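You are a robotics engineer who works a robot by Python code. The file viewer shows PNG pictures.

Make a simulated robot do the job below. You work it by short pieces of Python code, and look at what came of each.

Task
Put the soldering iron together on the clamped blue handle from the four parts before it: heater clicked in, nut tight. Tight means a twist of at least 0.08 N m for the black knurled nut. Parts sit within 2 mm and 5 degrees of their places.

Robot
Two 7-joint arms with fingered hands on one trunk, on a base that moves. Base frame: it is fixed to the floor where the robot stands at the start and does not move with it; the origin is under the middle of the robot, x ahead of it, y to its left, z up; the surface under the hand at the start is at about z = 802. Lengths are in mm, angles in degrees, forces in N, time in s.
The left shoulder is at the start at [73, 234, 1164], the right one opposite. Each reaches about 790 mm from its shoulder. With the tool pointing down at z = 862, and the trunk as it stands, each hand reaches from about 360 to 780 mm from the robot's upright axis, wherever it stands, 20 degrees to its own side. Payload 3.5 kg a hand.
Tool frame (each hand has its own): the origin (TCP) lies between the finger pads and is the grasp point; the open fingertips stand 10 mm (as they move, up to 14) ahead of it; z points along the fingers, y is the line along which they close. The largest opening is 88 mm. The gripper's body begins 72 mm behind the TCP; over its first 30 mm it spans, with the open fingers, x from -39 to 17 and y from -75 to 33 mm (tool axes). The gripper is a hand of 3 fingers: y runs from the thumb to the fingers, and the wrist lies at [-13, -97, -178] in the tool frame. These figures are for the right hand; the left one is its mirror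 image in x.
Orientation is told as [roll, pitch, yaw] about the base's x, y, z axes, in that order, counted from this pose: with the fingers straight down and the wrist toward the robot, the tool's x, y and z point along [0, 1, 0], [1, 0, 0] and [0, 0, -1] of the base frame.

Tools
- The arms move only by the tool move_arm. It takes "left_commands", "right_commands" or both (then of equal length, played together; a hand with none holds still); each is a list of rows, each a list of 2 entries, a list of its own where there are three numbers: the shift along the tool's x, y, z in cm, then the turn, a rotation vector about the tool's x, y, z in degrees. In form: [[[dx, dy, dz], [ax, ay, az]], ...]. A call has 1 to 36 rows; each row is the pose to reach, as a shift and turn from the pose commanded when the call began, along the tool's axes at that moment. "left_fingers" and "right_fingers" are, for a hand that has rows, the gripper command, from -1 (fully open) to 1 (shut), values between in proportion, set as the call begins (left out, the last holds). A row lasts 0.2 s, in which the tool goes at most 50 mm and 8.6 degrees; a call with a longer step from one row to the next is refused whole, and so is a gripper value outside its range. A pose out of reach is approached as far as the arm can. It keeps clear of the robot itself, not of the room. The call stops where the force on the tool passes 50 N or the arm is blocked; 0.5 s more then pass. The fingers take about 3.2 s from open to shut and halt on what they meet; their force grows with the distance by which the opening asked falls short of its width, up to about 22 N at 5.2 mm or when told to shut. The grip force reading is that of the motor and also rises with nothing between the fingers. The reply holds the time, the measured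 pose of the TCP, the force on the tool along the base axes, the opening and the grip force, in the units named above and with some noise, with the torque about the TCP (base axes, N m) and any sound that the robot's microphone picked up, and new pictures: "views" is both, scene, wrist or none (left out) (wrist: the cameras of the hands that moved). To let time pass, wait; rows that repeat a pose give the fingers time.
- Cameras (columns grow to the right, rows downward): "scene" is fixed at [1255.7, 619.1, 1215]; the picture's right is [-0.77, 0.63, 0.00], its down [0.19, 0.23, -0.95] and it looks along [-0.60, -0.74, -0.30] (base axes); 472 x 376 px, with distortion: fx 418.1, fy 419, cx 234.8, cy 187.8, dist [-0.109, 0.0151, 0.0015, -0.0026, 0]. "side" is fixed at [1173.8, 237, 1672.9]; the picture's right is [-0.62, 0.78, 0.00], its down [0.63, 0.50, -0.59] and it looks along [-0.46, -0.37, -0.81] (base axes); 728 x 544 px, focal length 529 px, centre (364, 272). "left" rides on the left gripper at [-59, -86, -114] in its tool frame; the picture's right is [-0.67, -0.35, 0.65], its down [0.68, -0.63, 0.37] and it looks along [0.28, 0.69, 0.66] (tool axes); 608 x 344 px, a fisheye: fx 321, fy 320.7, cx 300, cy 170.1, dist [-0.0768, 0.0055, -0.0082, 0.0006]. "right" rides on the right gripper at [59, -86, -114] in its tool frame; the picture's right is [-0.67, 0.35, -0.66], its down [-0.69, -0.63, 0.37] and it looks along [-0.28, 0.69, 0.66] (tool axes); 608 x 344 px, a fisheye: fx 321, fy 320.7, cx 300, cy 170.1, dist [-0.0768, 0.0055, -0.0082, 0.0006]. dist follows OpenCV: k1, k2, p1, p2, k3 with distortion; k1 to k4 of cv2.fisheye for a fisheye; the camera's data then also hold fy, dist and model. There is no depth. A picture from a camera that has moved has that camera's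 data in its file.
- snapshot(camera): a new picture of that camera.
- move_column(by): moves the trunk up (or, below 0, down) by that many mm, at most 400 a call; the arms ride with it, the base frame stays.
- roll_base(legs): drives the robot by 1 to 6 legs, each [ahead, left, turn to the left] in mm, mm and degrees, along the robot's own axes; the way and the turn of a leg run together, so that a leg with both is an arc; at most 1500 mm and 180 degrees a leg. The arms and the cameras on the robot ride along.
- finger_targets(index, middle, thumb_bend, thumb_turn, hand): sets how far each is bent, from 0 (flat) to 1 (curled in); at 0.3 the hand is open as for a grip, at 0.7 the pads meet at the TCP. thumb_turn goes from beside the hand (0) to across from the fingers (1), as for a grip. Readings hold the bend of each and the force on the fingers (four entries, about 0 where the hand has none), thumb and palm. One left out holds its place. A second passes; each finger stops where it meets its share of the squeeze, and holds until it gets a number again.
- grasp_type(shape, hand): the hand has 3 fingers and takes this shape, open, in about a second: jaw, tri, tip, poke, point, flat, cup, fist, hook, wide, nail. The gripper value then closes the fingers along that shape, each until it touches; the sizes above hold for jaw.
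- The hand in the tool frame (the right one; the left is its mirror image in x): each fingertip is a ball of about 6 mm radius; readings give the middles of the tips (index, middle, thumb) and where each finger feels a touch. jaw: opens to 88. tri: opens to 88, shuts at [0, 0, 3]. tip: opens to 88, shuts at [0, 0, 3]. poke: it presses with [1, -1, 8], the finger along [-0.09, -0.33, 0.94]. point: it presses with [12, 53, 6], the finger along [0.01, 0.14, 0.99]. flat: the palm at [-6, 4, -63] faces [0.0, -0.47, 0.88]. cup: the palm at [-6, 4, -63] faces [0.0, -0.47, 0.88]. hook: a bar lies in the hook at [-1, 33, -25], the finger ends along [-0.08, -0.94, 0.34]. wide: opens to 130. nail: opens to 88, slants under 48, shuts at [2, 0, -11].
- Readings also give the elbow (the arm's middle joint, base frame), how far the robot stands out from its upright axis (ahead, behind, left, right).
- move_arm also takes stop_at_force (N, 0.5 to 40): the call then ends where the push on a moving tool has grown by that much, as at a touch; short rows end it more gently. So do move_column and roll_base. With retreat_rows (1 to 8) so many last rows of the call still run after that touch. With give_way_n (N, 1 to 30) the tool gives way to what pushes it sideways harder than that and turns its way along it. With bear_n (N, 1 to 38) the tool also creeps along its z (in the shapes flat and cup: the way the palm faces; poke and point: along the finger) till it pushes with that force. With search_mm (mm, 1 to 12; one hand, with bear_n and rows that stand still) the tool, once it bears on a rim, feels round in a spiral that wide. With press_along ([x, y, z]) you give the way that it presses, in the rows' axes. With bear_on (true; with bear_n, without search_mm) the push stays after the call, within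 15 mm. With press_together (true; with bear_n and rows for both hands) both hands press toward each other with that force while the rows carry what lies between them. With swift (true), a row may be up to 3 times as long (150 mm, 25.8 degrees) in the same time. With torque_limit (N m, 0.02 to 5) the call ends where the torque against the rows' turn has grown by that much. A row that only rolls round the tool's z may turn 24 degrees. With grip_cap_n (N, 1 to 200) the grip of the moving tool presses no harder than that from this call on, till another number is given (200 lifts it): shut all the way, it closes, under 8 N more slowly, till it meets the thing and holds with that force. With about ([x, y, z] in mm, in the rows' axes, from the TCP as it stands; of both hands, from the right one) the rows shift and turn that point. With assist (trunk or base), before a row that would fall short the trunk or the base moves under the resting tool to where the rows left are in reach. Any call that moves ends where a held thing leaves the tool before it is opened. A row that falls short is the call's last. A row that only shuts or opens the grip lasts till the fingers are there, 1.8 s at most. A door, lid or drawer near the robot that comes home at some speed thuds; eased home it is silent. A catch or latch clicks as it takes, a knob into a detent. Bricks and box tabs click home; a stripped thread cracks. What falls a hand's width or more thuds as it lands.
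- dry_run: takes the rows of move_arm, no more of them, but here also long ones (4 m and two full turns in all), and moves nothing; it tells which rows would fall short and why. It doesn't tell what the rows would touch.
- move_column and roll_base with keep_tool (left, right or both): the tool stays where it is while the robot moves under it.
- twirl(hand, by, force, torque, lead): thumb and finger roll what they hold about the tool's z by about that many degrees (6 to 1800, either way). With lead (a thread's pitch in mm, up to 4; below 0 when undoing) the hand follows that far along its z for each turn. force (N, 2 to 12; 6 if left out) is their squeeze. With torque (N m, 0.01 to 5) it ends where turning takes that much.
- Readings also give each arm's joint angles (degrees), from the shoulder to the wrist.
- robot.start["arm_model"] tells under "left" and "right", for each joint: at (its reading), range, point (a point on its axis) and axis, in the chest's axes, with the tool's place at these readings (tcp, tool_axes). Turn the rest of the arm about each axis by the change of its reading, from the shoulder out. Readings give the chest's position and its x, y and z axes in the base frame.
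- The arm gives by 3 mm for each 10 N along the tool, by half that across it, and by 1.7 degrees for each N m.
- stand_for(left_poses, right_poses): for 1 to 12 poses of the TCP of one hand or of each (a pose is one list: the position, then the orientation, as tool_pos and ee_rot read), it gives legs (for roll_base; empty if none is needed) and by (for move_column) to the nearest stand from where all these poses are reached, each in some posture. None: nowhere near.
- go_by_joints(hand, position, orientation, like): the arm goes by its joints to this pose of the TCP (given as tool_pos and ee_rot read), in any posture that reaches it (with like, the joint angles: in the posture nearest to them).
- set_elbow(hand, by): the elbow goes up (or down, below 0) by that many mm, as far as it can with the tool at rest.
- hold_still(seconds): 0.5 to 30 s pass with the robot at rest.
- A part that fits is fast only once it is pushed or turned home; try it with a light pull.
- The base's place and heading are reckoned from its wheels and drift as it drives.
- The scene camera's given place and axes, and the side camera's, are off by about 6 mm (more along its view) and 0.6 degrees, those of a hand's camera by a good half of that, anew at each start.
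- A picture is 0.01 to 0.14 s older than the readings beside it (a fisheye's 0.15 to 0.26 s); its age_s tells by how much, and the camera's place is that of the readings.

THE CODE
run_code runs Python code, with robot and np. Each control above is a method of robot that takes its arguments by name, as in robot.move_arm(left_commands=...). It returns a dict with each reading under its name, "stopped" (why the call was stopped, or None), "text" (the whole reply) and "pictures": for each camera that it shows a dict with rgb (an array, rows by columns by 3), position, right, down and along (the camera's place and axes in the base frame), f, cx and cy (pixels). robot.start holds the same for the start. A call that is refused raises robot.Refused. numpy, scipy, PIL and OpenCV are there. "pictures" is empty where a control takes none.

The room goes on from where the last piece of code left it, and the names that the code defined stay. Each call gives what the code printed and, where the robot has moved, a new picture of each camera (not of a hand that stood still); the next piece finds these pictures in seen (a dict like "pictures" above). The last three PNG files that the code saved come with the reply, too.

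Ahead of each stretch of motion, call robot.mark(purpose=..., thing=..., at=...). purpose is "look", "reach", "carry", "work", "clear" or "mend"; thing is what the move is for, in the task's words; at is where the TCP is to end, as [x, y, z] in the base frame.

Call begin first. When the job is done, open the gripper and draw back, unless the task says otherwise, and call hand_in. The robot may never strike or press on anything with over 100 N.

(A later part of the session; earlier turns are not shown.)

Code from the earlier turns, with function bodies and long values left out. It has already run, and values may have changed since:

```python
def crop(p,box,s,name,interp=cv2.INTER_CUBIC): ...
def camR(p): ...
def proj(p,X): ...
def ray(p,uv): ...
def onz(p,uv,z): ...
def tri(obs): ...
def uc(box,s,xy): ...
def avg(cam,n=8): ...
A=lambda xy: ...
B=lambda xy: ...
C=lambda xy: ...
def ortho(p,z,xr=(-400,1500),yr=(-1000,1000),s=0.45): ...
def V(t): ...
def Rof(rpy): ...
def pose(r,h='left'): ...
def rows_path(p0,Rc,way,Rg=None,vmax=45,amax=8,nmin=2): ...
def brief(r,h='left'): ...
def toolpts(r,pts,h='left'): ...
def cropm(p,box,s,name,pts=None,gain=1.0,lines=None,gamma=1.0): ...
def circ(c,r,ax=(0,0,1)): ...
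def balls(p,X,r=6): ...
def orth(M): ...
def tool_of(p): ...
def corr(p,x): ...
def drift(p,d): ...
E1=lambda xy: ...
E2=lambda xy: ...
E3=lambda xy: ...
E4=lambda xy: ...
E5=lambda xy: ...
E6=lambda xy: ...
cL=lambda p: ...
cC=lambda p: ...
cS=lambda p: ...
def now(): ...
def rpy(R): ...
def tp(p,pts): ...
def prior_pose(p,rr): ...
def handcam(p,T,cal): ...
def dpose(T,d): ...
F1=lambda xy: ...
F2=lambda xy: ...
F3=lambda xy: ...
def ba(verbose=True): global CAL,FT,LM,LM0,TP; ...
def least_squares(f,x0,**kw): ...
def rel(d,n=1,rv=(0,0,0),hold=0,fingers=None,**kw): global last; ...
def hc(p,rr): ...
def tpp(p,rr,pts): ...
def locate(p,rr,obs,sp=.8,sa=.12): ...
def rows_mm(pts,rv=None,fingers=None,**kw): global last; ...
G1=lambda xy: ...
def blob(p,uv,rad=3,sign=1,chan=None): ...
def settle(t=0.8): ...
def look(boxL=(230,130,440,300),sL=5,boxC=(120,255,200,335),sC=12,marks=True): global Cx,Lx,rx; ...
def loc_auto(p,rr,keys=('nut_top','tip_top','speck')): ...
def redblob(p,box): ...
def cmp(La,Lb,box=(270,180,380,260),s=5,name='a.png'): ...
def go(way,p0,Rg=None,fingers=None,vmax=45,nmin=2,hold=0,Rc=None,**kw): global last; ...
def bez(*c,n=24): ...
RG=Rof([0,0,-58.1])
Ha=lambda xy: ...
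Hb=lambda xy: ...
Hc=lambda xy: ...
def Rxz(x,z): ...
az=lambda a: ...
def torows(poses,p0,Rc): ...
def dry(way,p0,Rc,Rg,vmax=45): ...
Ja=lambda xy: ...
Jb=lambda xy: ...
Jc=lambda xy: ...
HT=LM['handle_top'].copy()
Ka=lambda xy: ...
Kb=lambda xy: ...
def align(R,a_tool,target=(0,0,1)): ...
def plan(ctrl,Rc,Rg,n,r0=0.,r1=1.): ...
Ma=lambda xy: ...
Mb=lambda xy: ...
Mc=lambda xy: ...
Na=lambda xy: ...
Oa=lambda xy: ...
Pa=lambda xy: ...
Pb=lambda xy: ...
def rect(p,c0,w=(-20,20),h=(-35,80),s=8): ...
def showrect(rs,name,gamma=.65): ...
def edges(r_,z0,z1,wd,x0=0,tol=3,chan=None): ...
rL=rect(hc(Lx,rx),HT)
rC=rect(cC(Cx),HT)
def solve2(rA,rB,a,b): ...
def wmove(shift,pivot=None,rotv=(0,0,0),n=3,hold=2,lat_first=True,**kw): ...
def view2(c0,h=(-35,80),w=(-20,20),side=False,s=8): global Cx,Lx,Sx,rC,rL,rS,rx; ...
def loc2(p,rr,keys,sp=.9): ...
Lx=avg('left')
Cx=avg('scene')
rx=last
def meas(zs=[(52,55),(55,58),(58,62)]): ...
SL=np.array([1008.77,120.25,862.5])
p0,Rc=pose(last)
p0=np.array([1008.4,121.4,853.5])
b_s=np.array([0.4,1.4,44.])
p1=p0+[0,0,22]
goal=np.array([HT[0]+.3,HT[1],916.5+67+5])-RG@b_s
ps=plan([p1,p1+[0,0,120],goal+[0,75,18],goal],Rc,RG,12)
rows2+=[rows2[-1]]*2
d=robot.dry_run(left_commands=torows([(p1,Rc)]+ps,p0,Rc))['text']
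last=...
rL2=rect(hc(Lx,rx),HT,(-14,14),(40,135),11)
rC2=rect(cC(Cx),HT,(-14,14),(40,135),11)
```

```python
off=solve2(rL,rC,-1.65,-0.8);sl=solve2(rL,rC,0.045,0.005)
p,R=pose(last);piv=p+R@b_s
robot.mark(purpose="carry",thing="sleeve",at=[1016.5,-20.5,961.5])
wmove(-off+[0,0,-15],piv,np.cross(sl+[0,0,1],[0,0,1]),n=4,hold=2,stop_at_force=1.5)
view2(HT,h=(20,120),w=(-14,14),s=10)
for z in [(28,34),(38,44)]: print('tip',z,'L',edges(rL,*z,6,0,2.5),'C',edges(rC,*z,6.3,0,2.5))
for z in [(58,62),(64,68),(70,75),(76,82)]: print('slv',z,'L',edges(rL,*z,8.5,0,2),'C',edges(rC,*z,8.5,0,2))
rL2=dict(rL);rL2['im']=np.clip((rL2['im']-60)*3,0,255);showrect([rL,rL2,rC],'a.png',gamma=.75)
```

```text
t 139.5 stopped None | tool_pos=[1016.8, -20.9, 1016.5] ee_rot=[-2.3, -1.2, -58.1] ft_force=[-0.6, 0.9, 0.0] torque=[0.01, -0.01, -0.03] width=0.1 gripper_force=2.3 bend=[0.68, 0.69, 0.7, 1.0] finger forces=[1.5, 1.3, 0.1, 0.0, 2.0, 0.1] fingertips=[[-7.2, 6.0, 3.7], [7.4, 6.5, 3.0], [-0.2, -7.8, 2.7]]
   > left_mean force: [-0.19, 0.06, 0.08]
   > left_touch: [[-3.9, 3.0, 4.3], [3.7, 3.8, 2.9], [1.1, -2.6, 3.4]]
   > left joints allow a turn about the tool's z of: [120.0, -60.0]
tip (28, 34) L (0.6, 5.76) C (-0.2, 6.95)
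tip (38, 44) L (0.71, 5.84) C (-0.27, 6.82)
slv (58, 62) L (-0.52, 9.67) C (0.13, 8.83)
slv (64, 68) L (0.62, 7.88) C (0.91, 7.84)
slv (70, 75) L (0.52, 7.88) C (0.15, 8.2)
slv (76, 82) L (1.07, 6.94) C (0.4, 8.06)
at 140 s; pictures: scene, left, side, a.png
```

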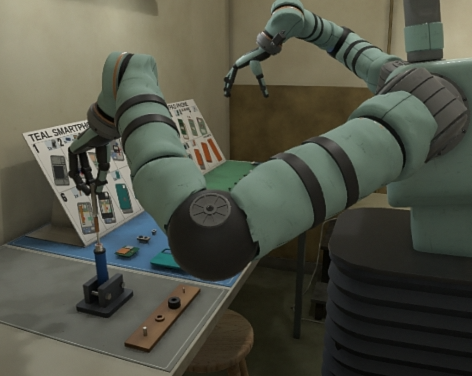

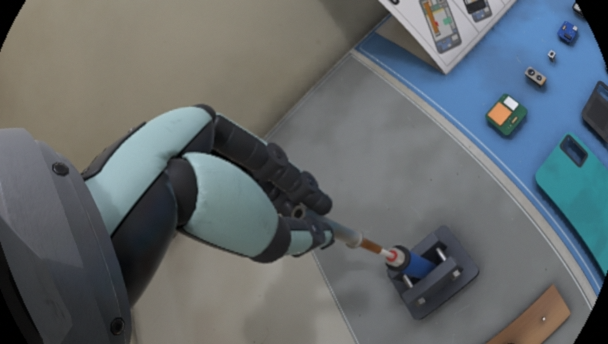

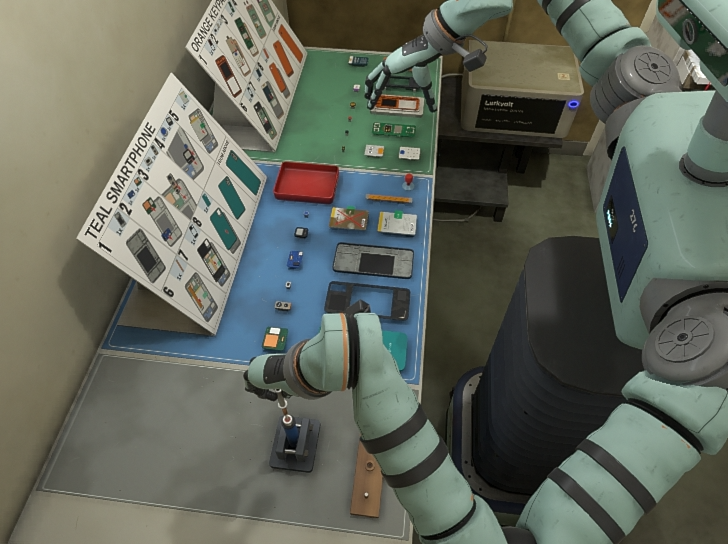

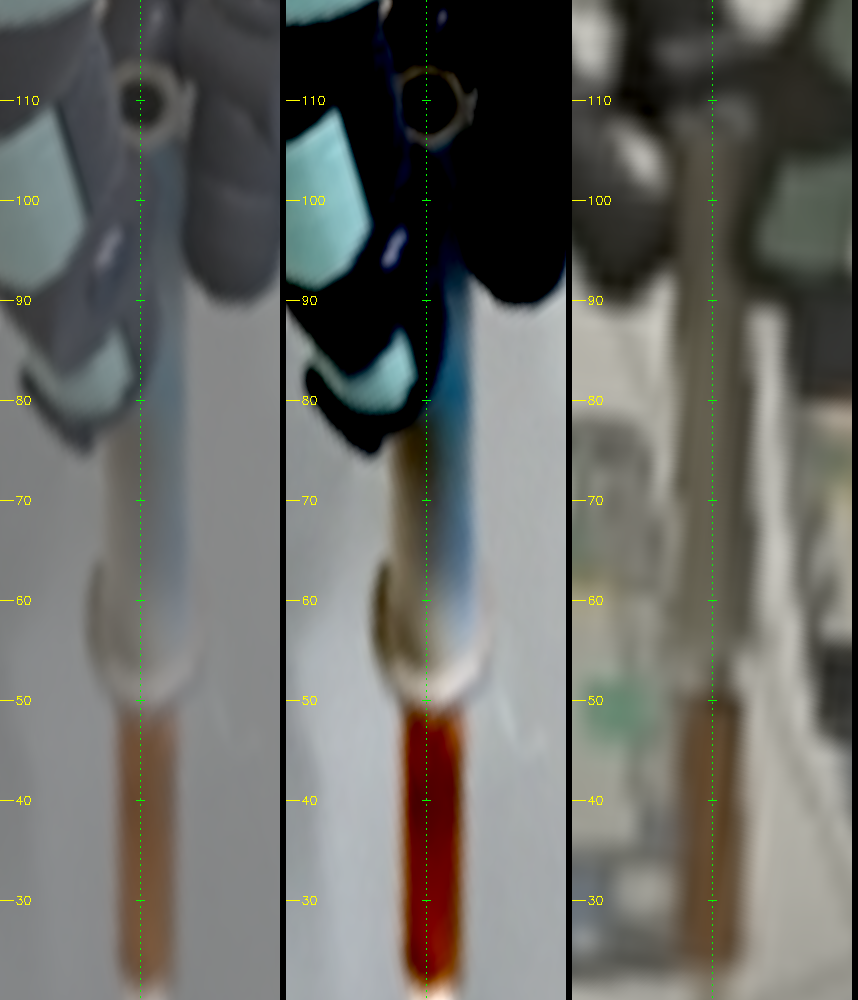

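```python
off=solve2(rL,rC,-.2,0.25)
p,R=pose(last)
zs=[1.5,3,4.5,6.5,10,15,20,25,30,35,40,44,48,51,53,54.5,56]
ps=[(p-off*min(1,z/3)+[0,0,-z],R) for z in zs]
rows=torows(ps,p,R);rows+=[rows[-1]]*2
last=robot.move_arm(left_commands=rows,stop_at_force=1.8);brief(last)
view2(HT,h=(-20,80),w=(-18,18),s=10)
```

```text
t 143.5 stopped None | tool_pos=[1017.4, -21.3, 961.9] ee_rot=[-2.4, -1.1, -58.1] ft_force=[-0.7, 0.2, 0.3] torque=[-0.02, 0.0, -0.02] width=0.1 gripper_force=1.4 bend=[0.68, 0.69, 0.7, 1.0] finger forces=[1.4, 1.1, 0.0, 0.1, 2.0, 0.0] fingertips=[[-7.2, 6.0, 3.7], [7.4, 6.5, 3.0], [-0.2, -7.8, 2.7]]
   > left_mean force: [0.23, -0.21, 0.07]
   > left_touch: [[-3.6, 2.8, 4.2], [4.1, 4.6, 2.9], [0.8, -3.0, 2.9]]
   > left joints allow a turn about the tool's z of: [130.0, -60.0]
at 144 s; pictures: scene, left, side, a.png
```

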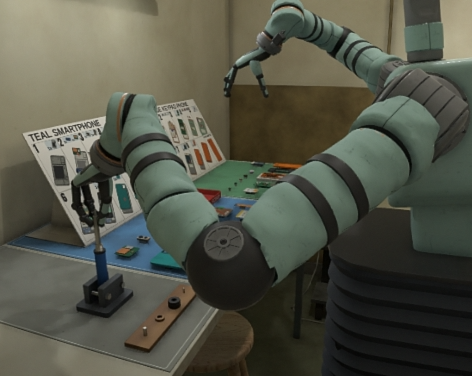

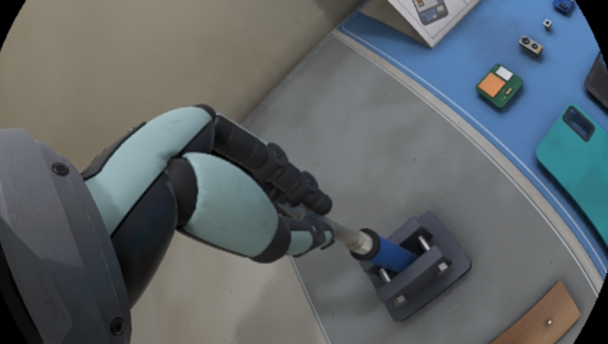

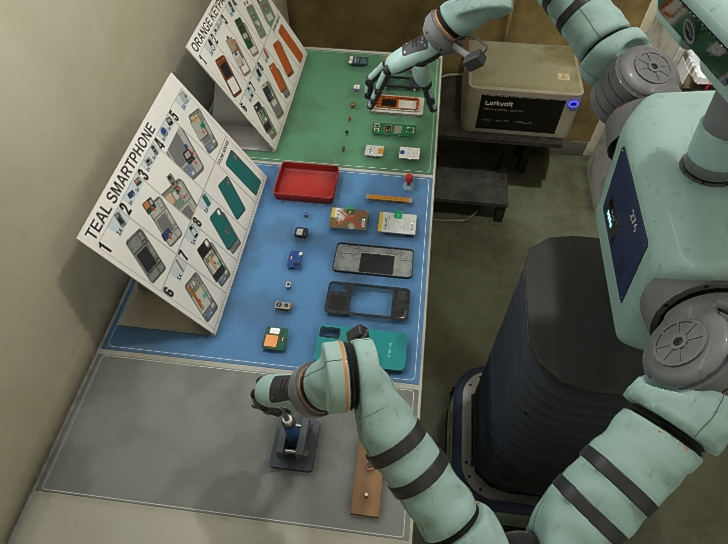

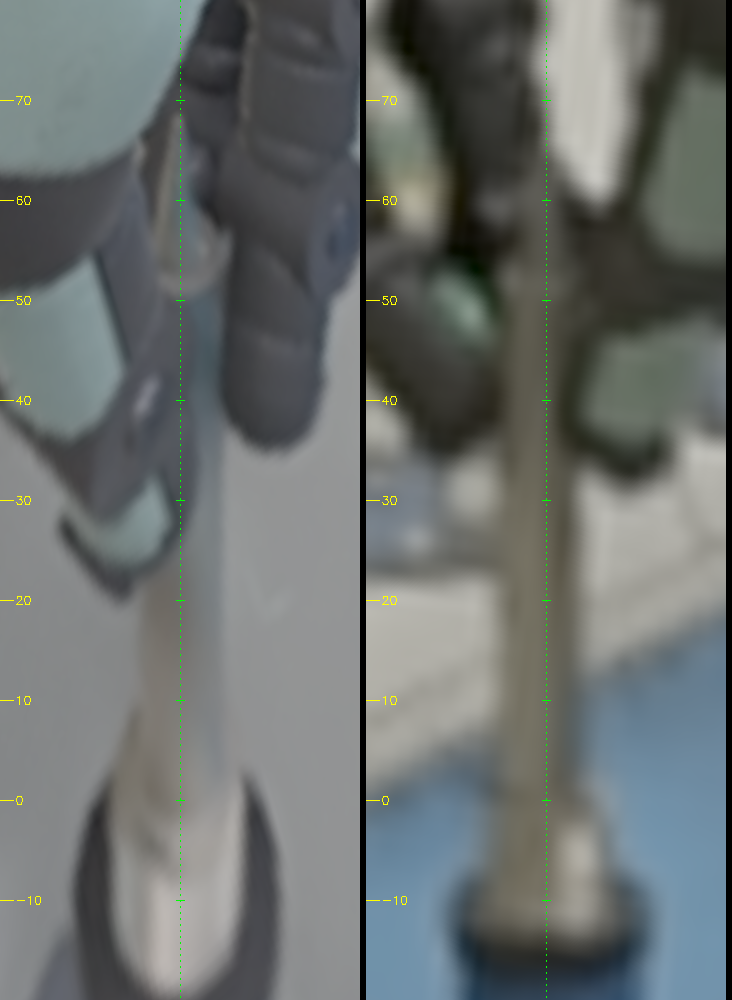

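```python
p,R=pose(last)
c=cC(Cx)
def tl(pts,p=p,R=R): return p+np.array(pts,float)@R.T
lines=[tl([[0,0,3],[0,0,-67]]),tl([[6,y,-63+.534*(y-4)] for y in(-25,25)])]
print(proj(c,p))
cropm(c,(60,130,140,240),10,'a.png',tl([[0,0,-z] for z in(0,20,40,60,70)]),lines=lines,gamma=.55)
pr,Rr=pose(last,'right')
lr=[tl([[0,0,3],[0,0,-67]],pr,Rr),tl([[-6,y,-63+.534*(y-4)] for y in(-25,25)],pr,Rr)]
cropm(c,(212,20,302,110),11,'b.png',tl([[0,0,-z] for z in(0,20,40,60,70)]+last['right_fingertips'],pr,Rr),lines=lr,gamma=.6)
Sx=avg('side');cropm(cS(Sx),(350,0,490,125),8,'c.png',tl([[0,0,-z] for z in(0,20,40,60,70)]+last['right_fingertips'],pr,Rr),lines=lr,gamma=.7)
```

```text
[ 95.56 219.49]
at 144 s; pictures: a.png, b.png, c.png
```

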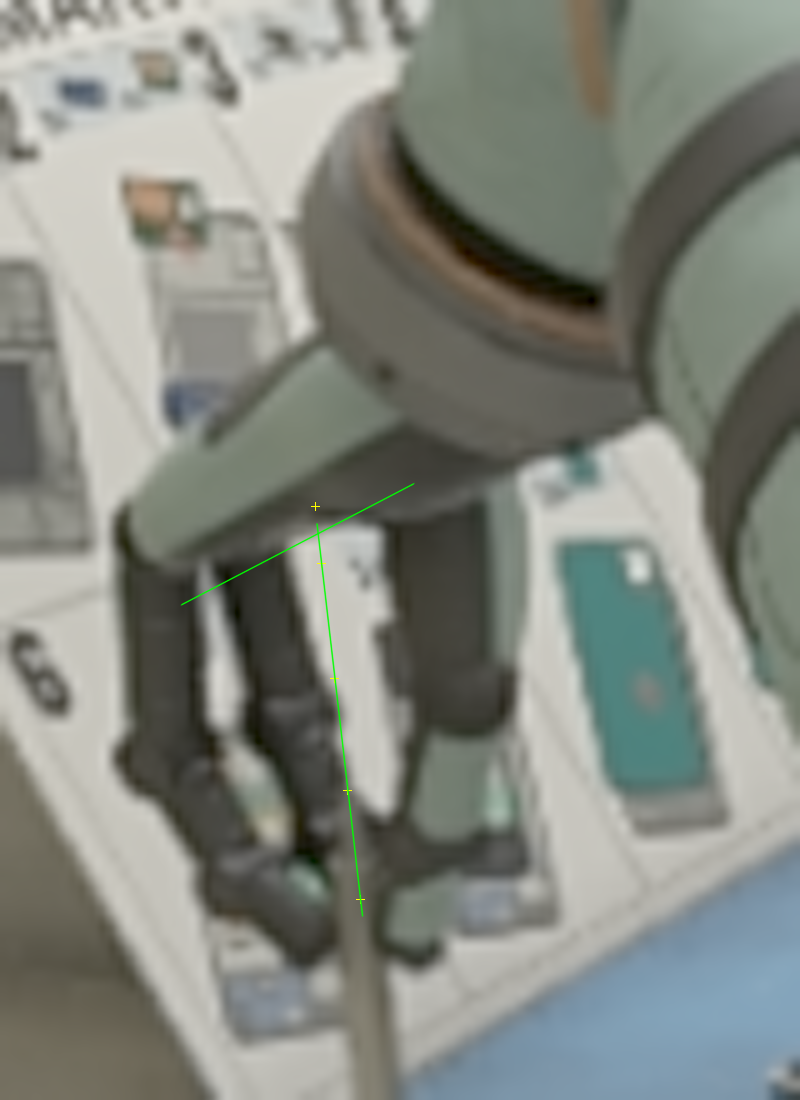

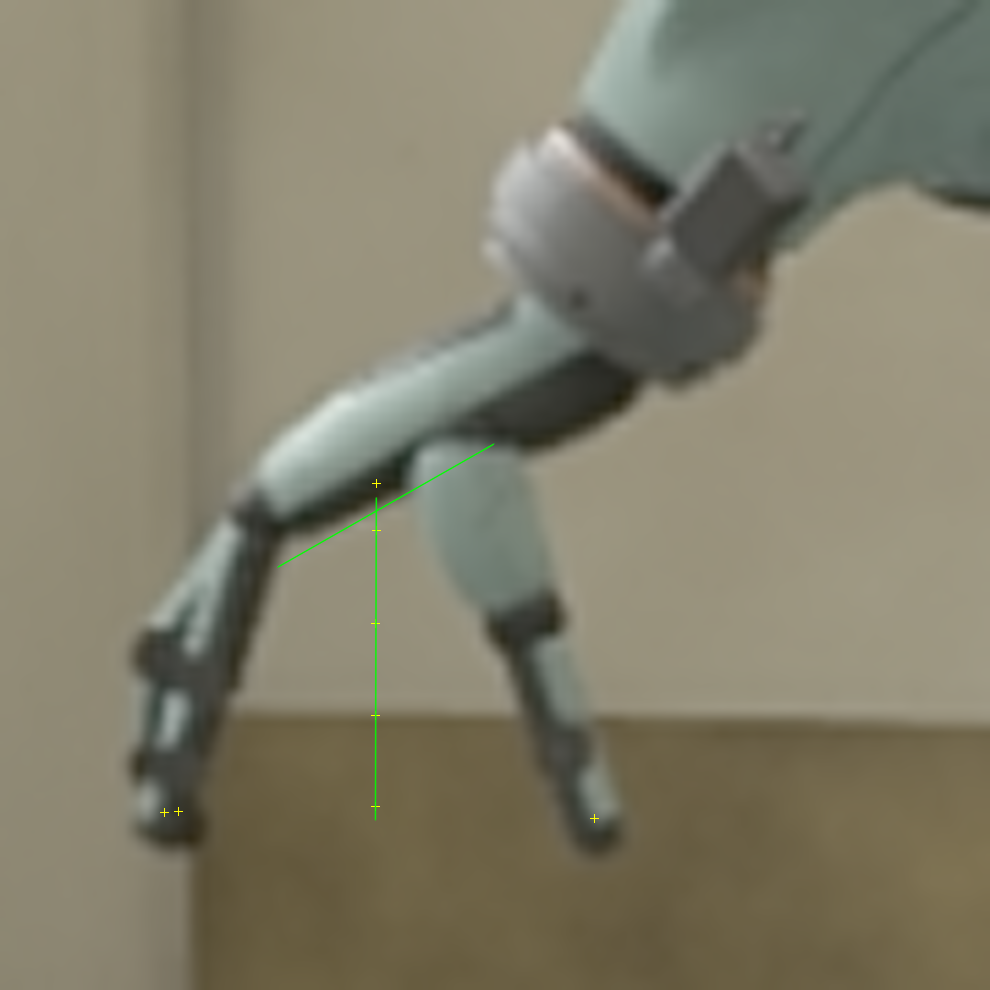

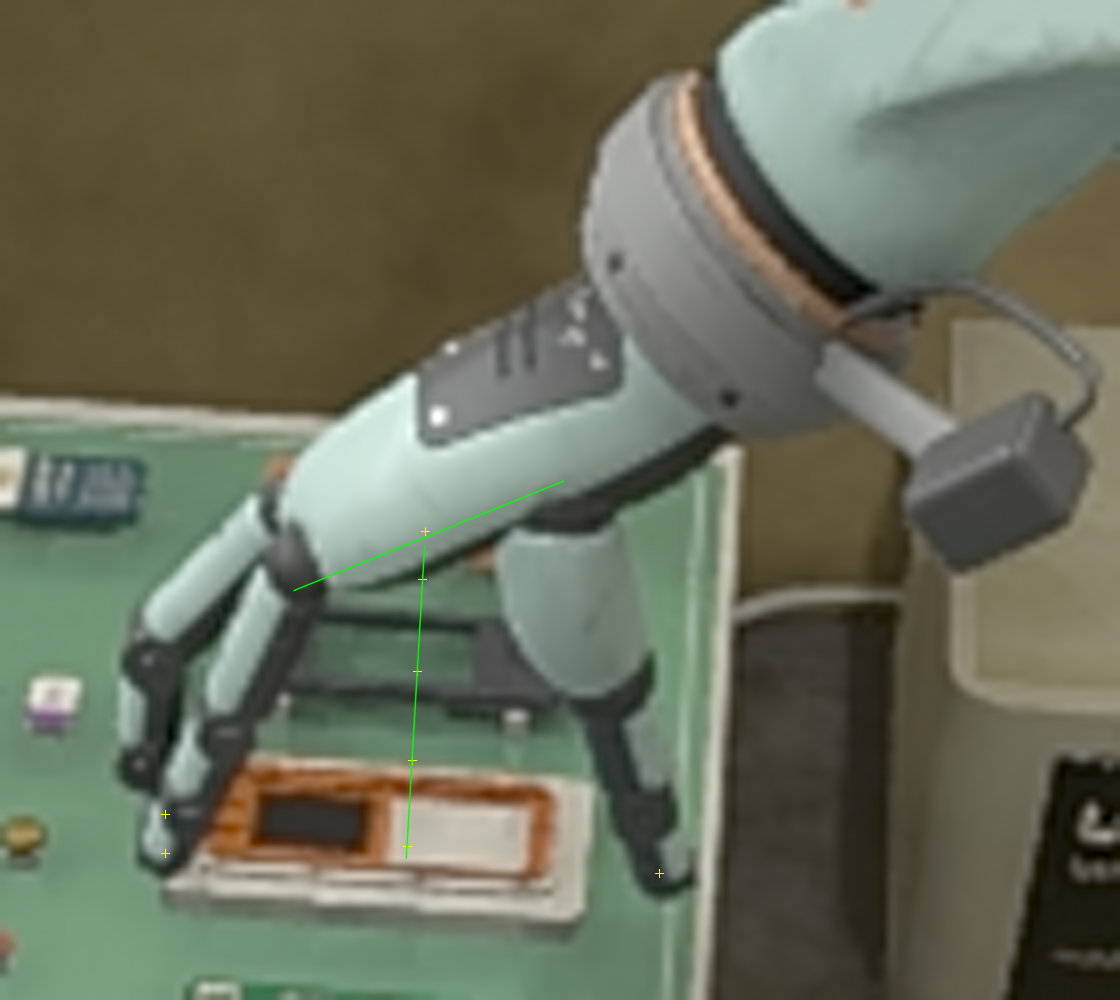

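```python
wmove([0,0,-2.5],n=2,hold=2,stop_at_force=1.5)
view2(HT,h=(-20,80),w=(-18,18),s=10)
```

```text
t 144.6 stopped stopped in row 3 (left hand): the force on the tool changed by as much as was asked; the commanded pose now lies on the row's line, as far along as the tool got | tool_pos=[1016.9, -21.9, 961.4] ee_rot=[-2.4, -1.1, -58.1] ft_force=[-0.2, 0.2, 1.3] torque=[0.0, -0.05, 0.03] width=0.3 gripper_force=2.0 bend=[0.69, 0.69, 0.69, 1.0] finger forces=[1.2, 1.1, 0.0, 0.0, 2.5, 0.0] fingertips=[[-7.2, 6.0, 3.7], [7.4, 6.5, 3.0], [-0.2, -7.8, 2.7]]
   > left_touch: [[-3.8, 3.1, 4.1], [3.8, 3.8, 3.1], [0.9, -3.1, 3.0]]
   > left joints allow a turn about the tool's z of: [130.0, -60.0]
   > stopped in row 3 (left hand): the force on the tool changed by as much as was asked; the commanded pose now lies on the row's line, as far along as the tool got
at 145 s; pictures: scene, side, a.png
```

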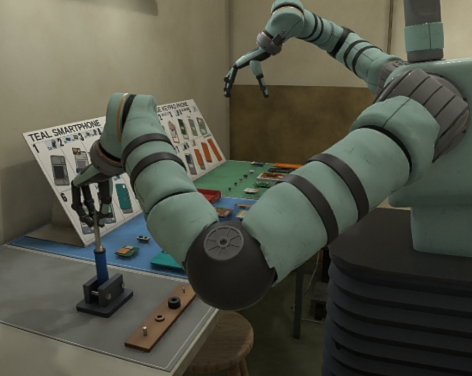

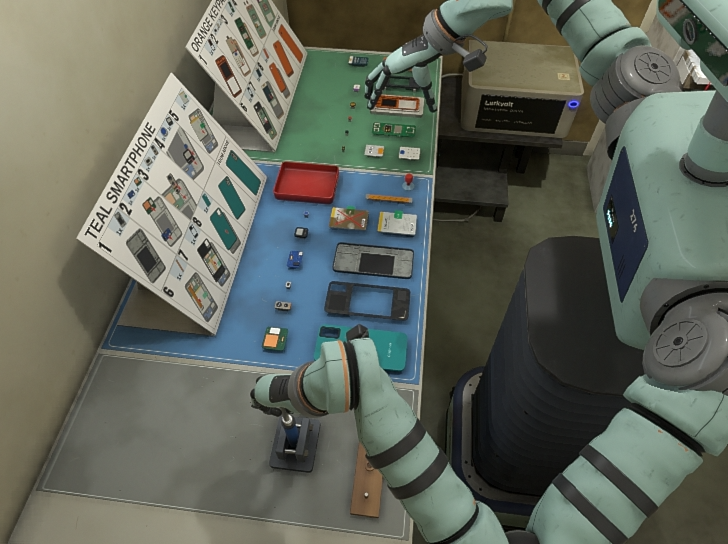

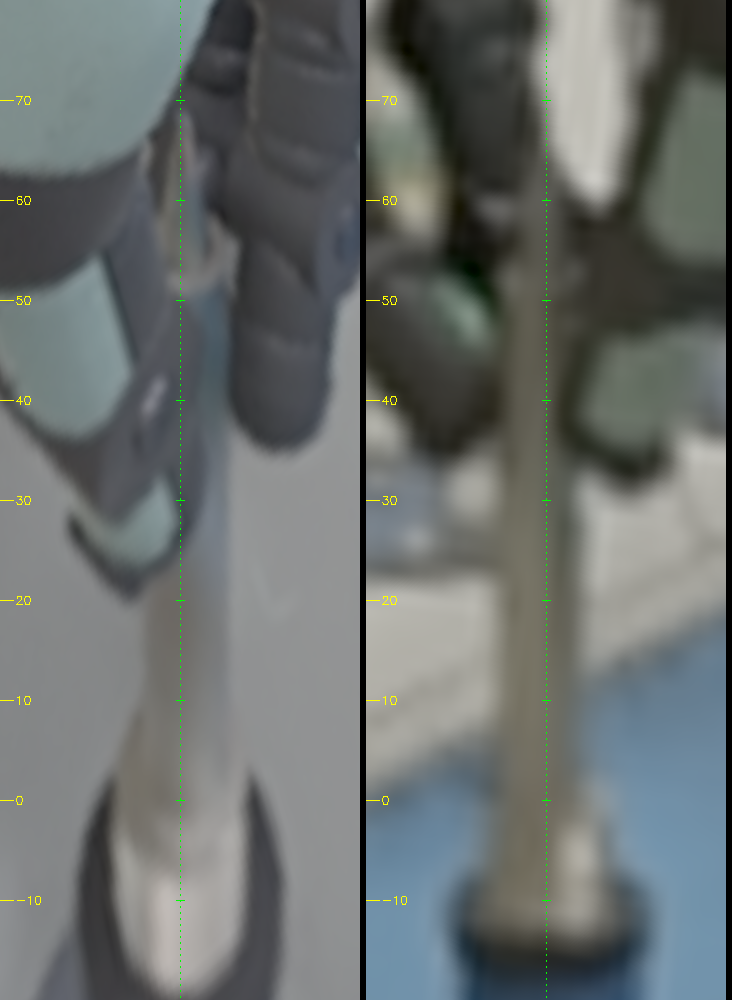

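```python
p0,Rc=pose(last);p0=np.array([1017.1,-21.6,961.3])
NT=np.array([930.15,76.25,823.0])
p1=p0+[0,0,33]
goal=NT+[0,0,15]-RG@np.array([0,.5,0])
ps=plan([p1,p1+[-3,3,40],goal+[10,-10,130],goal],Rc,RG,10,.1,.8)
rows1=[[[0,0,0],[0,0,0]]]+torows([(p0+(p1-p0)*f,Rc) for f in(.4,1)],p0,Rc)
rows2=torows(ps,p1,Rc);rows2+=[rows2[-1]]*2
for p,R in ps: print(np.round(p,1))
d=robot.dry_run(left_commands=rows1+torows(ps+[(goal-[0,0,18],RG)],p0,Rc))['text'];print(d)
if d.startswith('every row'):
    robot.mark(purpose="clear",thing="sleeve",at=p1.round(1).tolist())
    last=robot.move_arm(left_commands=rows1,left_fingers=.45);brief(last)
    if last['stopped'] is None and max(last['left_finger forces'])<.5:
        robot.mark(purpose="reach",thing="black knurled nut",at=(goal-[0,0,17]).round(1).tolist())
        last=robot.move_arm(left_commands=rows2,left_fingers=.33);brief(last);print(last['left_elbow'],last['left_joint angles'])
        view2(NT,h=(-25,45),w=(-32,32),s=9)
        showrect([rect(cC(Cx),HT,(-20,20),(-25,80),9),rect(hc(Lx,rx),HT,(-20,20),(-25,80),9)],'b.png')
        T=loc2(Lx,rx,['speck']);print(T[0],rpy(T[1]),T[1].T@(NT-T[0]))
        th=np.linspace(0,2*np.pi,40);circ=lambda c,r:c+r*np.c_[np.cos(th),np.sin(th),0*th]
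        cropm(handcam(Lx,T,CAL[:6]),(270,160,400,280),8,'c.png',lines=[circ(NT,4.65),circ(NT,10.5)],gamma=.6)
```

```text
[1013.3  -17.4 1004.1]
[1000.6   -3.  1003.7]
[985.7  14.  991.6]
[970.9  30.9 972.2]
[957.5  46.  947.9]
[946.6  58.3 920.8]
[938.6  67.2 893.6]
[933.6  72.7 869. ]
[931.   75.6 849.7]
[929.9  76.7 838. ]
every row is in reach
left fingertips at the last pose, as now bent (base frame): [[928.0, 67.0, 815.0], [940.0, 74.0, 816.0], [926.0, 83.0, 816.0]]
t 146.9 stopped None | tool_pos=[1018.7, -21.7, 995.1] ee_rot=[-2.3, -1.1, -58.0] ft_force=[-0.6, 0.2, 0.9] torque=[-0.02, 0.04, 0.04] width=21.0 gripper_force=0.0 bend=[0.58, 0.59, 0.61, 1.0] finger forces=[0.0, 0.0, 0.0, 0.1, 0.1, 0.0] fingertips=[[-8.2, 18.3, 3.9], [7.1, 17.3, 3.1], [-0.2, -19.0, 3.3]]
   > left joints allow a turn about the tool's z of: [120.0, -60.0]
t 149.3 stopped None | tool_pos=[930.6, 76.3, 836.0] ee_rot=[0.1, -0.2, -57.9] ft_force=[0.7, -0.1, -0.9] torque=[0.0, 0.0, 0.01] width=29.2 gripper_force=0.0 bend=[0.56, 0.57, 0.56, 1.0] finger forces=[0.1, 0.0, 0.0, 0.1, 0.1, 0.1] fingertips=[[-8.7, 21.0, 3.3], [6.7, 21.4, 2.5], [0.5, -20.6, 2.1]]
   > left_mean force: [0.21, 0.07, -0.23]
   > left joints allow a turn about the tool's z of: [300.0, -80.0]
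[960.9, 439.3, 961.8] [17.2, 52.9, -24.0, 130.7, 54.0, -96.6, 80.1]
[('speck', array([400.7, 100.1]))]
located [929.92  76.51 836.16] [  0.09  -0.14 -57.89] d [-0.16 -0.35  0.23 -0.01  0.    0.  ] cost 0.14
[929.92  76.51 836.16] [  0.09  -0.14 -57.89] [ 0.04  0.31 13.16]
at 149 s; pictures: scene, left, side, a.png, b.png, c.png
```

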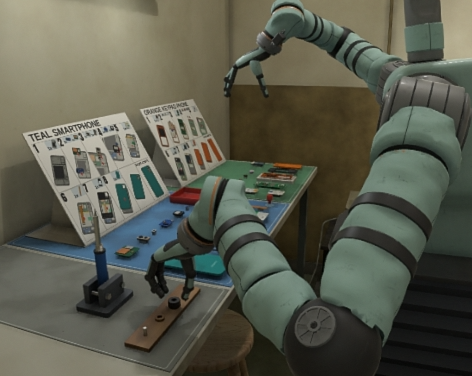

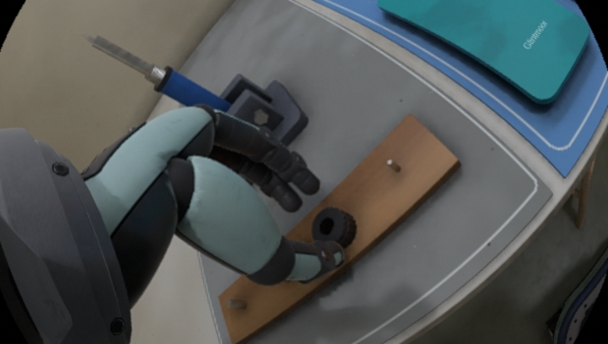

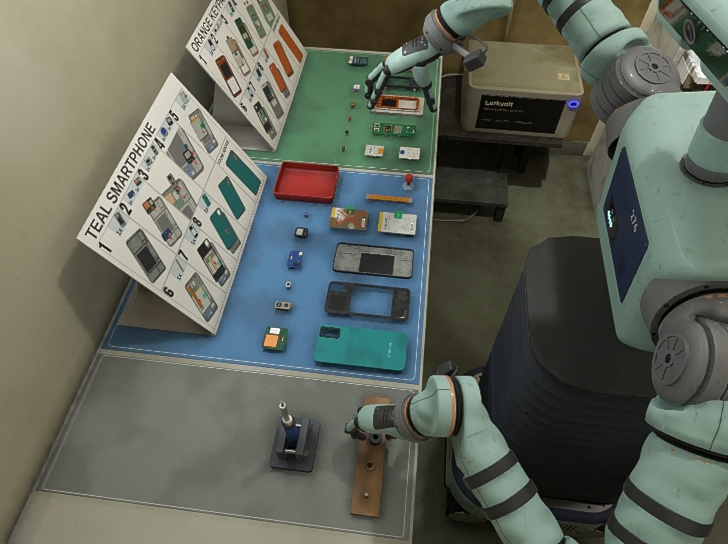

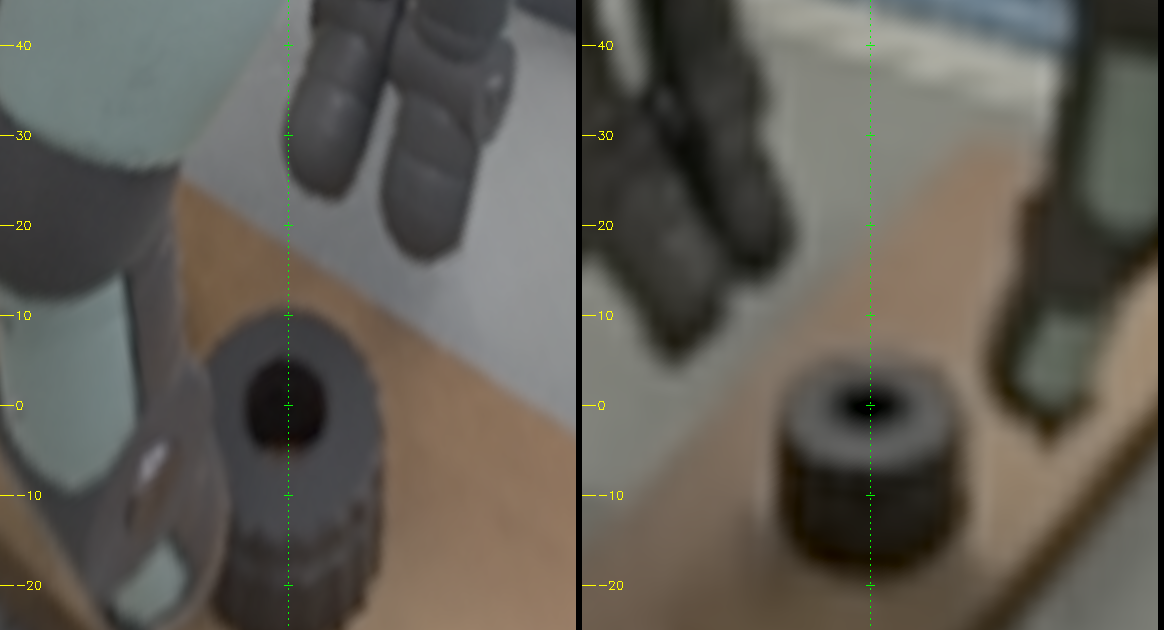

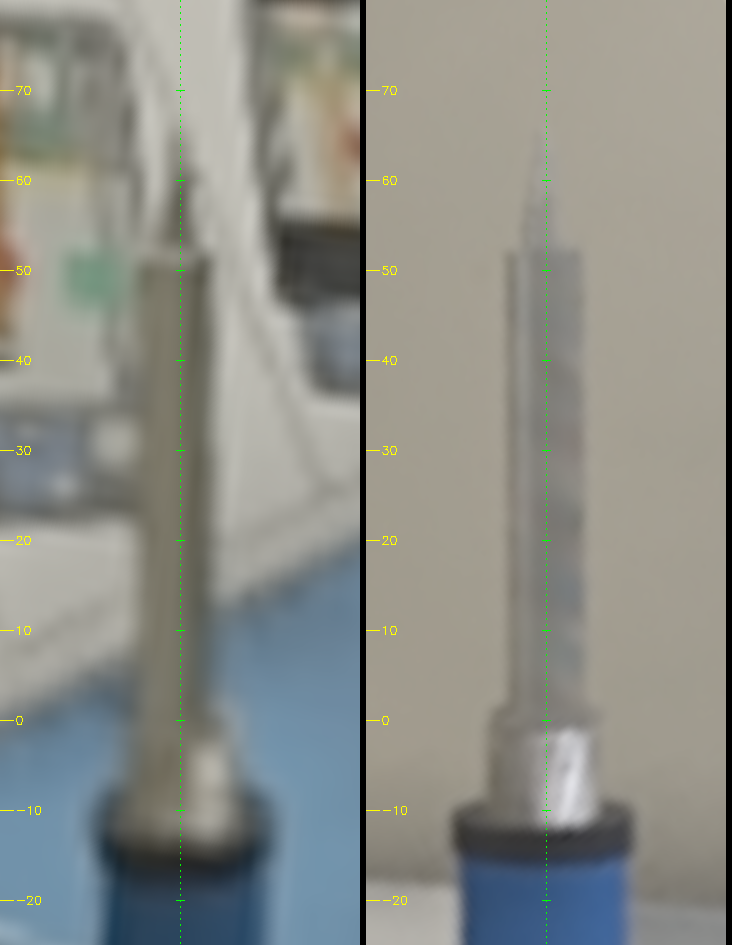

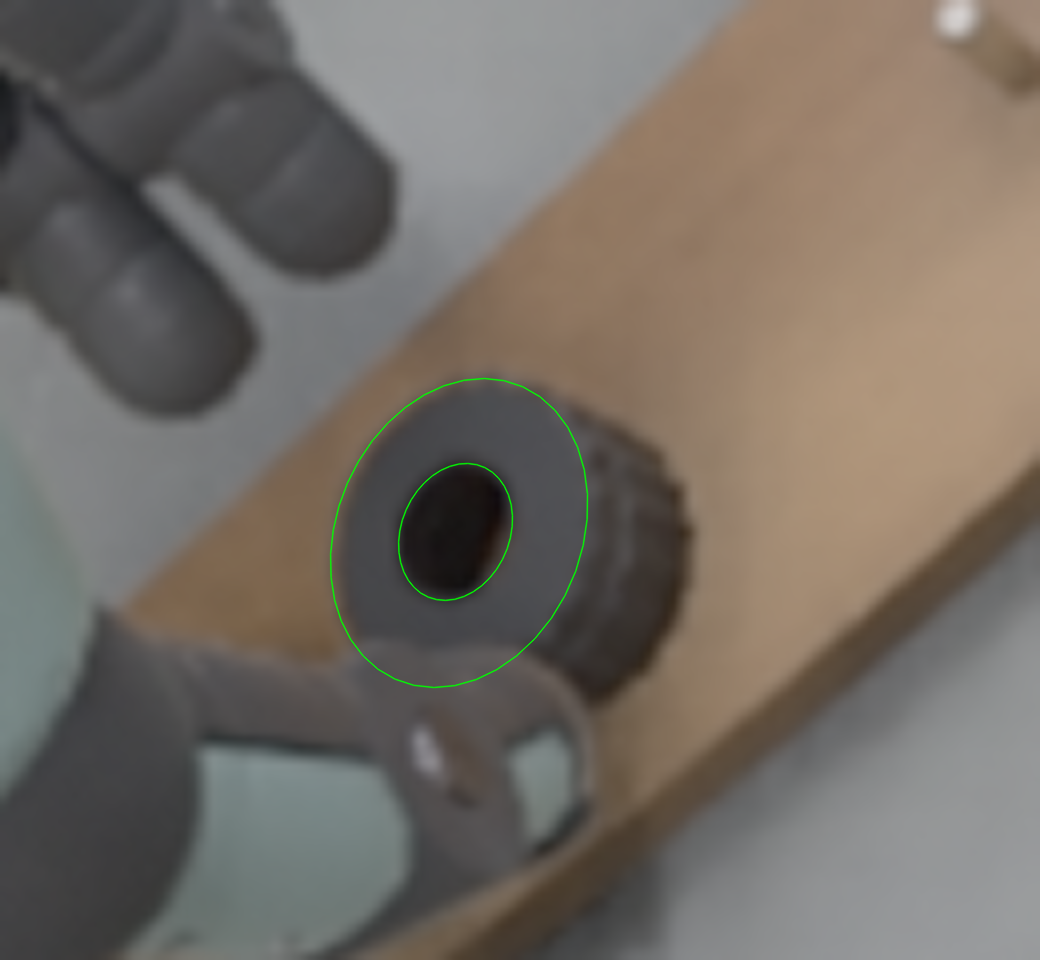

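```python
rel([0.1,-0.1,15.2],n=3,hold=2,fingers=.42,stop_at_force=3)
view2(NT,h=(-25,35),w=(-32,32),s=9)
T=loc2(Lx,rx,['speck']);print(T[0],rpy(T[1]),T[1].T@(NT-T[0]))
cropm(handcam(Lx,T,CAL[:6]),(260,160,390,280),8,'c.png',lines=[circ(NT,4.65),circ(NT,10.5)],gamma=.6)
```

```text
t 150.5 stopped None | tool_pos=[929.5, 75.4, 822.8] ee_rot=[0.1, -0.2, -57.9] ft_force=[-0.4, 0.2, -0.7] torque=[-0.02, 0.02, -0.01] width=26.5 gripper_force=0.0 bend=[0.58, 0.58, 0.57, 1.0] finger forces=[0.0, 0.1, 0.0, 0.0, 0.1, 0.0] fingertips=[[-6.0, 18.2, 3.8], [7.4, 19.0, 3.5], [1.0, -20.0, 2.0]]
   > left_mean force: [-0.05, 0.19, -0.25]
   > left joints allow a turn about the tool's z of: [300.0, -80.0]
[('speck', array([390.5,  88.7]))]
located [930.04  75.37 821.81] [  0.12  -0.2  -57.94] d [ 0.06  0.44 -0.38  0.01 -0.01 -0.  ] cost 0.24
[930.04  75.37 821.81] [  0.12  -0.2  -57.94] [ 0.57 -0.68 -1.19]
at 151 s; pictures: scene, left, side, a.png, c.png
```

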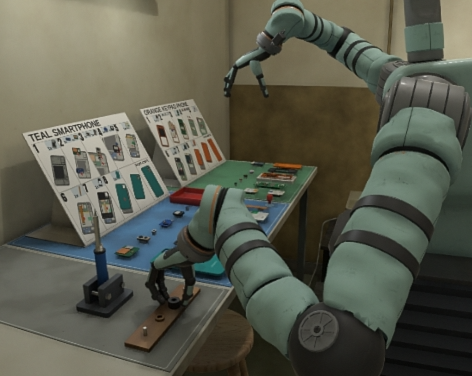

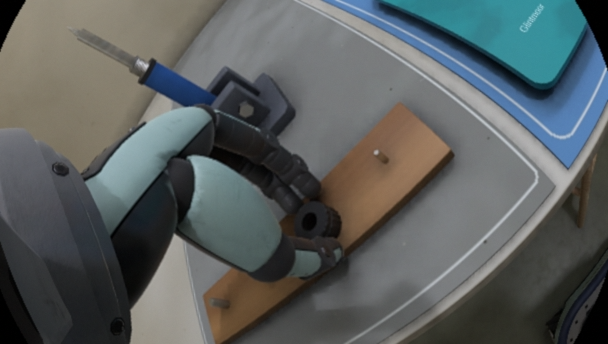

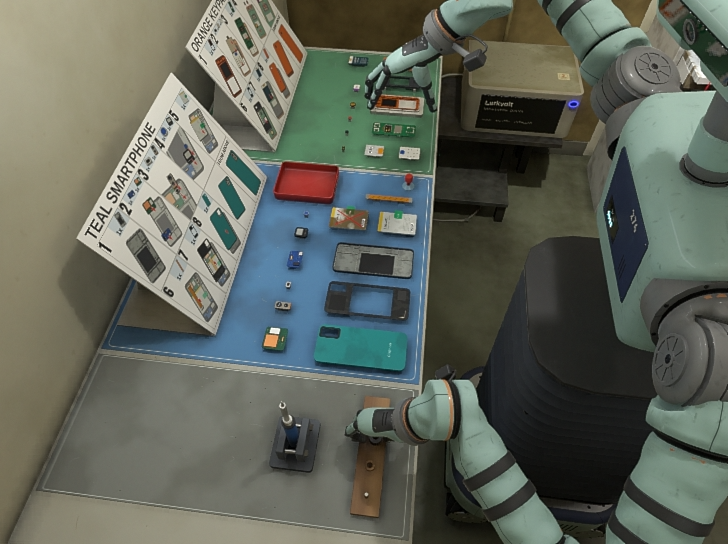

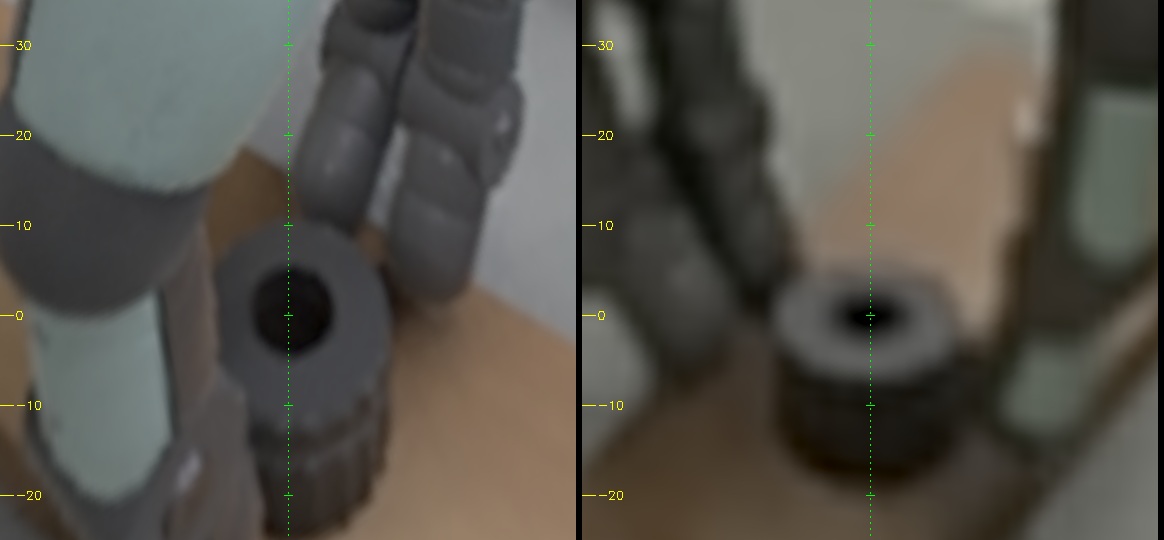

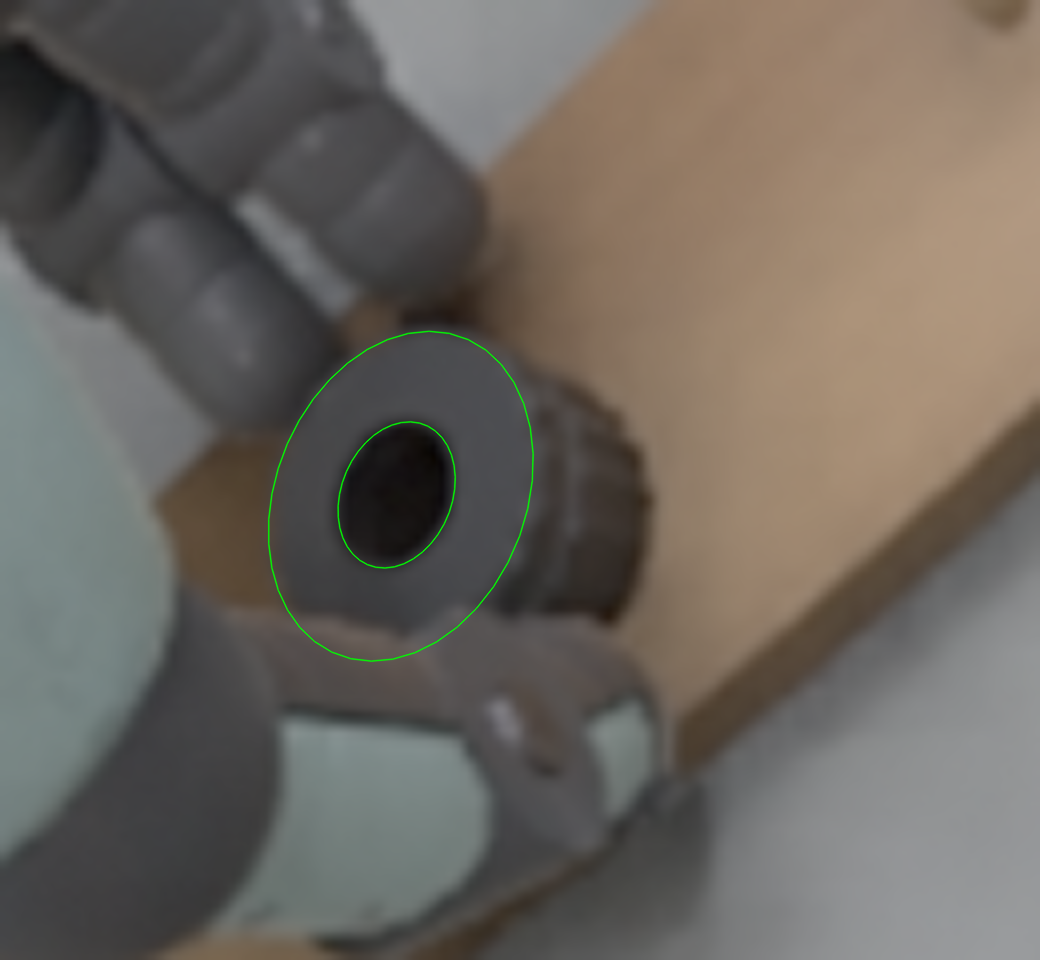

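```python
rel([0.2,-0.3,0.8],n=1,hold=4,fingers=1,grip_cap_n=4)
view2(NT,h=(-25,35),w=(-32,32),s=9)
T=loc2(Lx,rx,['speck']);print(T[0],rpy(T[1]),T[1].T@(NT-T[0]))
cropm(handcam(Lx,T,CAL[:6]),(260,160,390,280),8,'c.png',lines=[circ(NT,4.65),circ(NT,10.5)],gamma=.6)
```

```text
t 152.3 stopped None | tool_pos=[931.4, 76.7, 821.7] ee_rot=[0.1, -0.2, -57.9] ft_force=[0.4, 0.0, 0.7] torque=[0.01, 0.01, 0.03] width=15.5 gripper_force=3.8 bend=[0.64, 0.63, 0.62, 1.0] finger forces=[1.8, 1.8, 0.1, 0.0, 3.7, 0.0] fingertips=[[-8.5, 11.8, 2.9], [6.8, 13.6, 1.9], [0.0, -15.8, 3.0]]
   > left_mean force: [-0.3, 0.29, 0.5]
   > left_touch: [[-4.5, 8.4, 2.7], [5.9, 9.3, 3.2], [0.5, -12.4, 3.0]]
   > left joints allow a turn about the tool's z of: [300.0, -80.0]
[('speck', array([389.7,  86.5]))]
located [930.25  76.34 820.72] [  0.14  -0.2  -57.88] d [-1.02  0.06 -0.49  0.01 -0.   -0.03] cost 0.91
[930.25  76.34 820.72] [  0.14  -0.2  -57.88] [-0.13  0.03 -2.28]
at 152 s; pictures: scene, left, side, a.png, c.png
```

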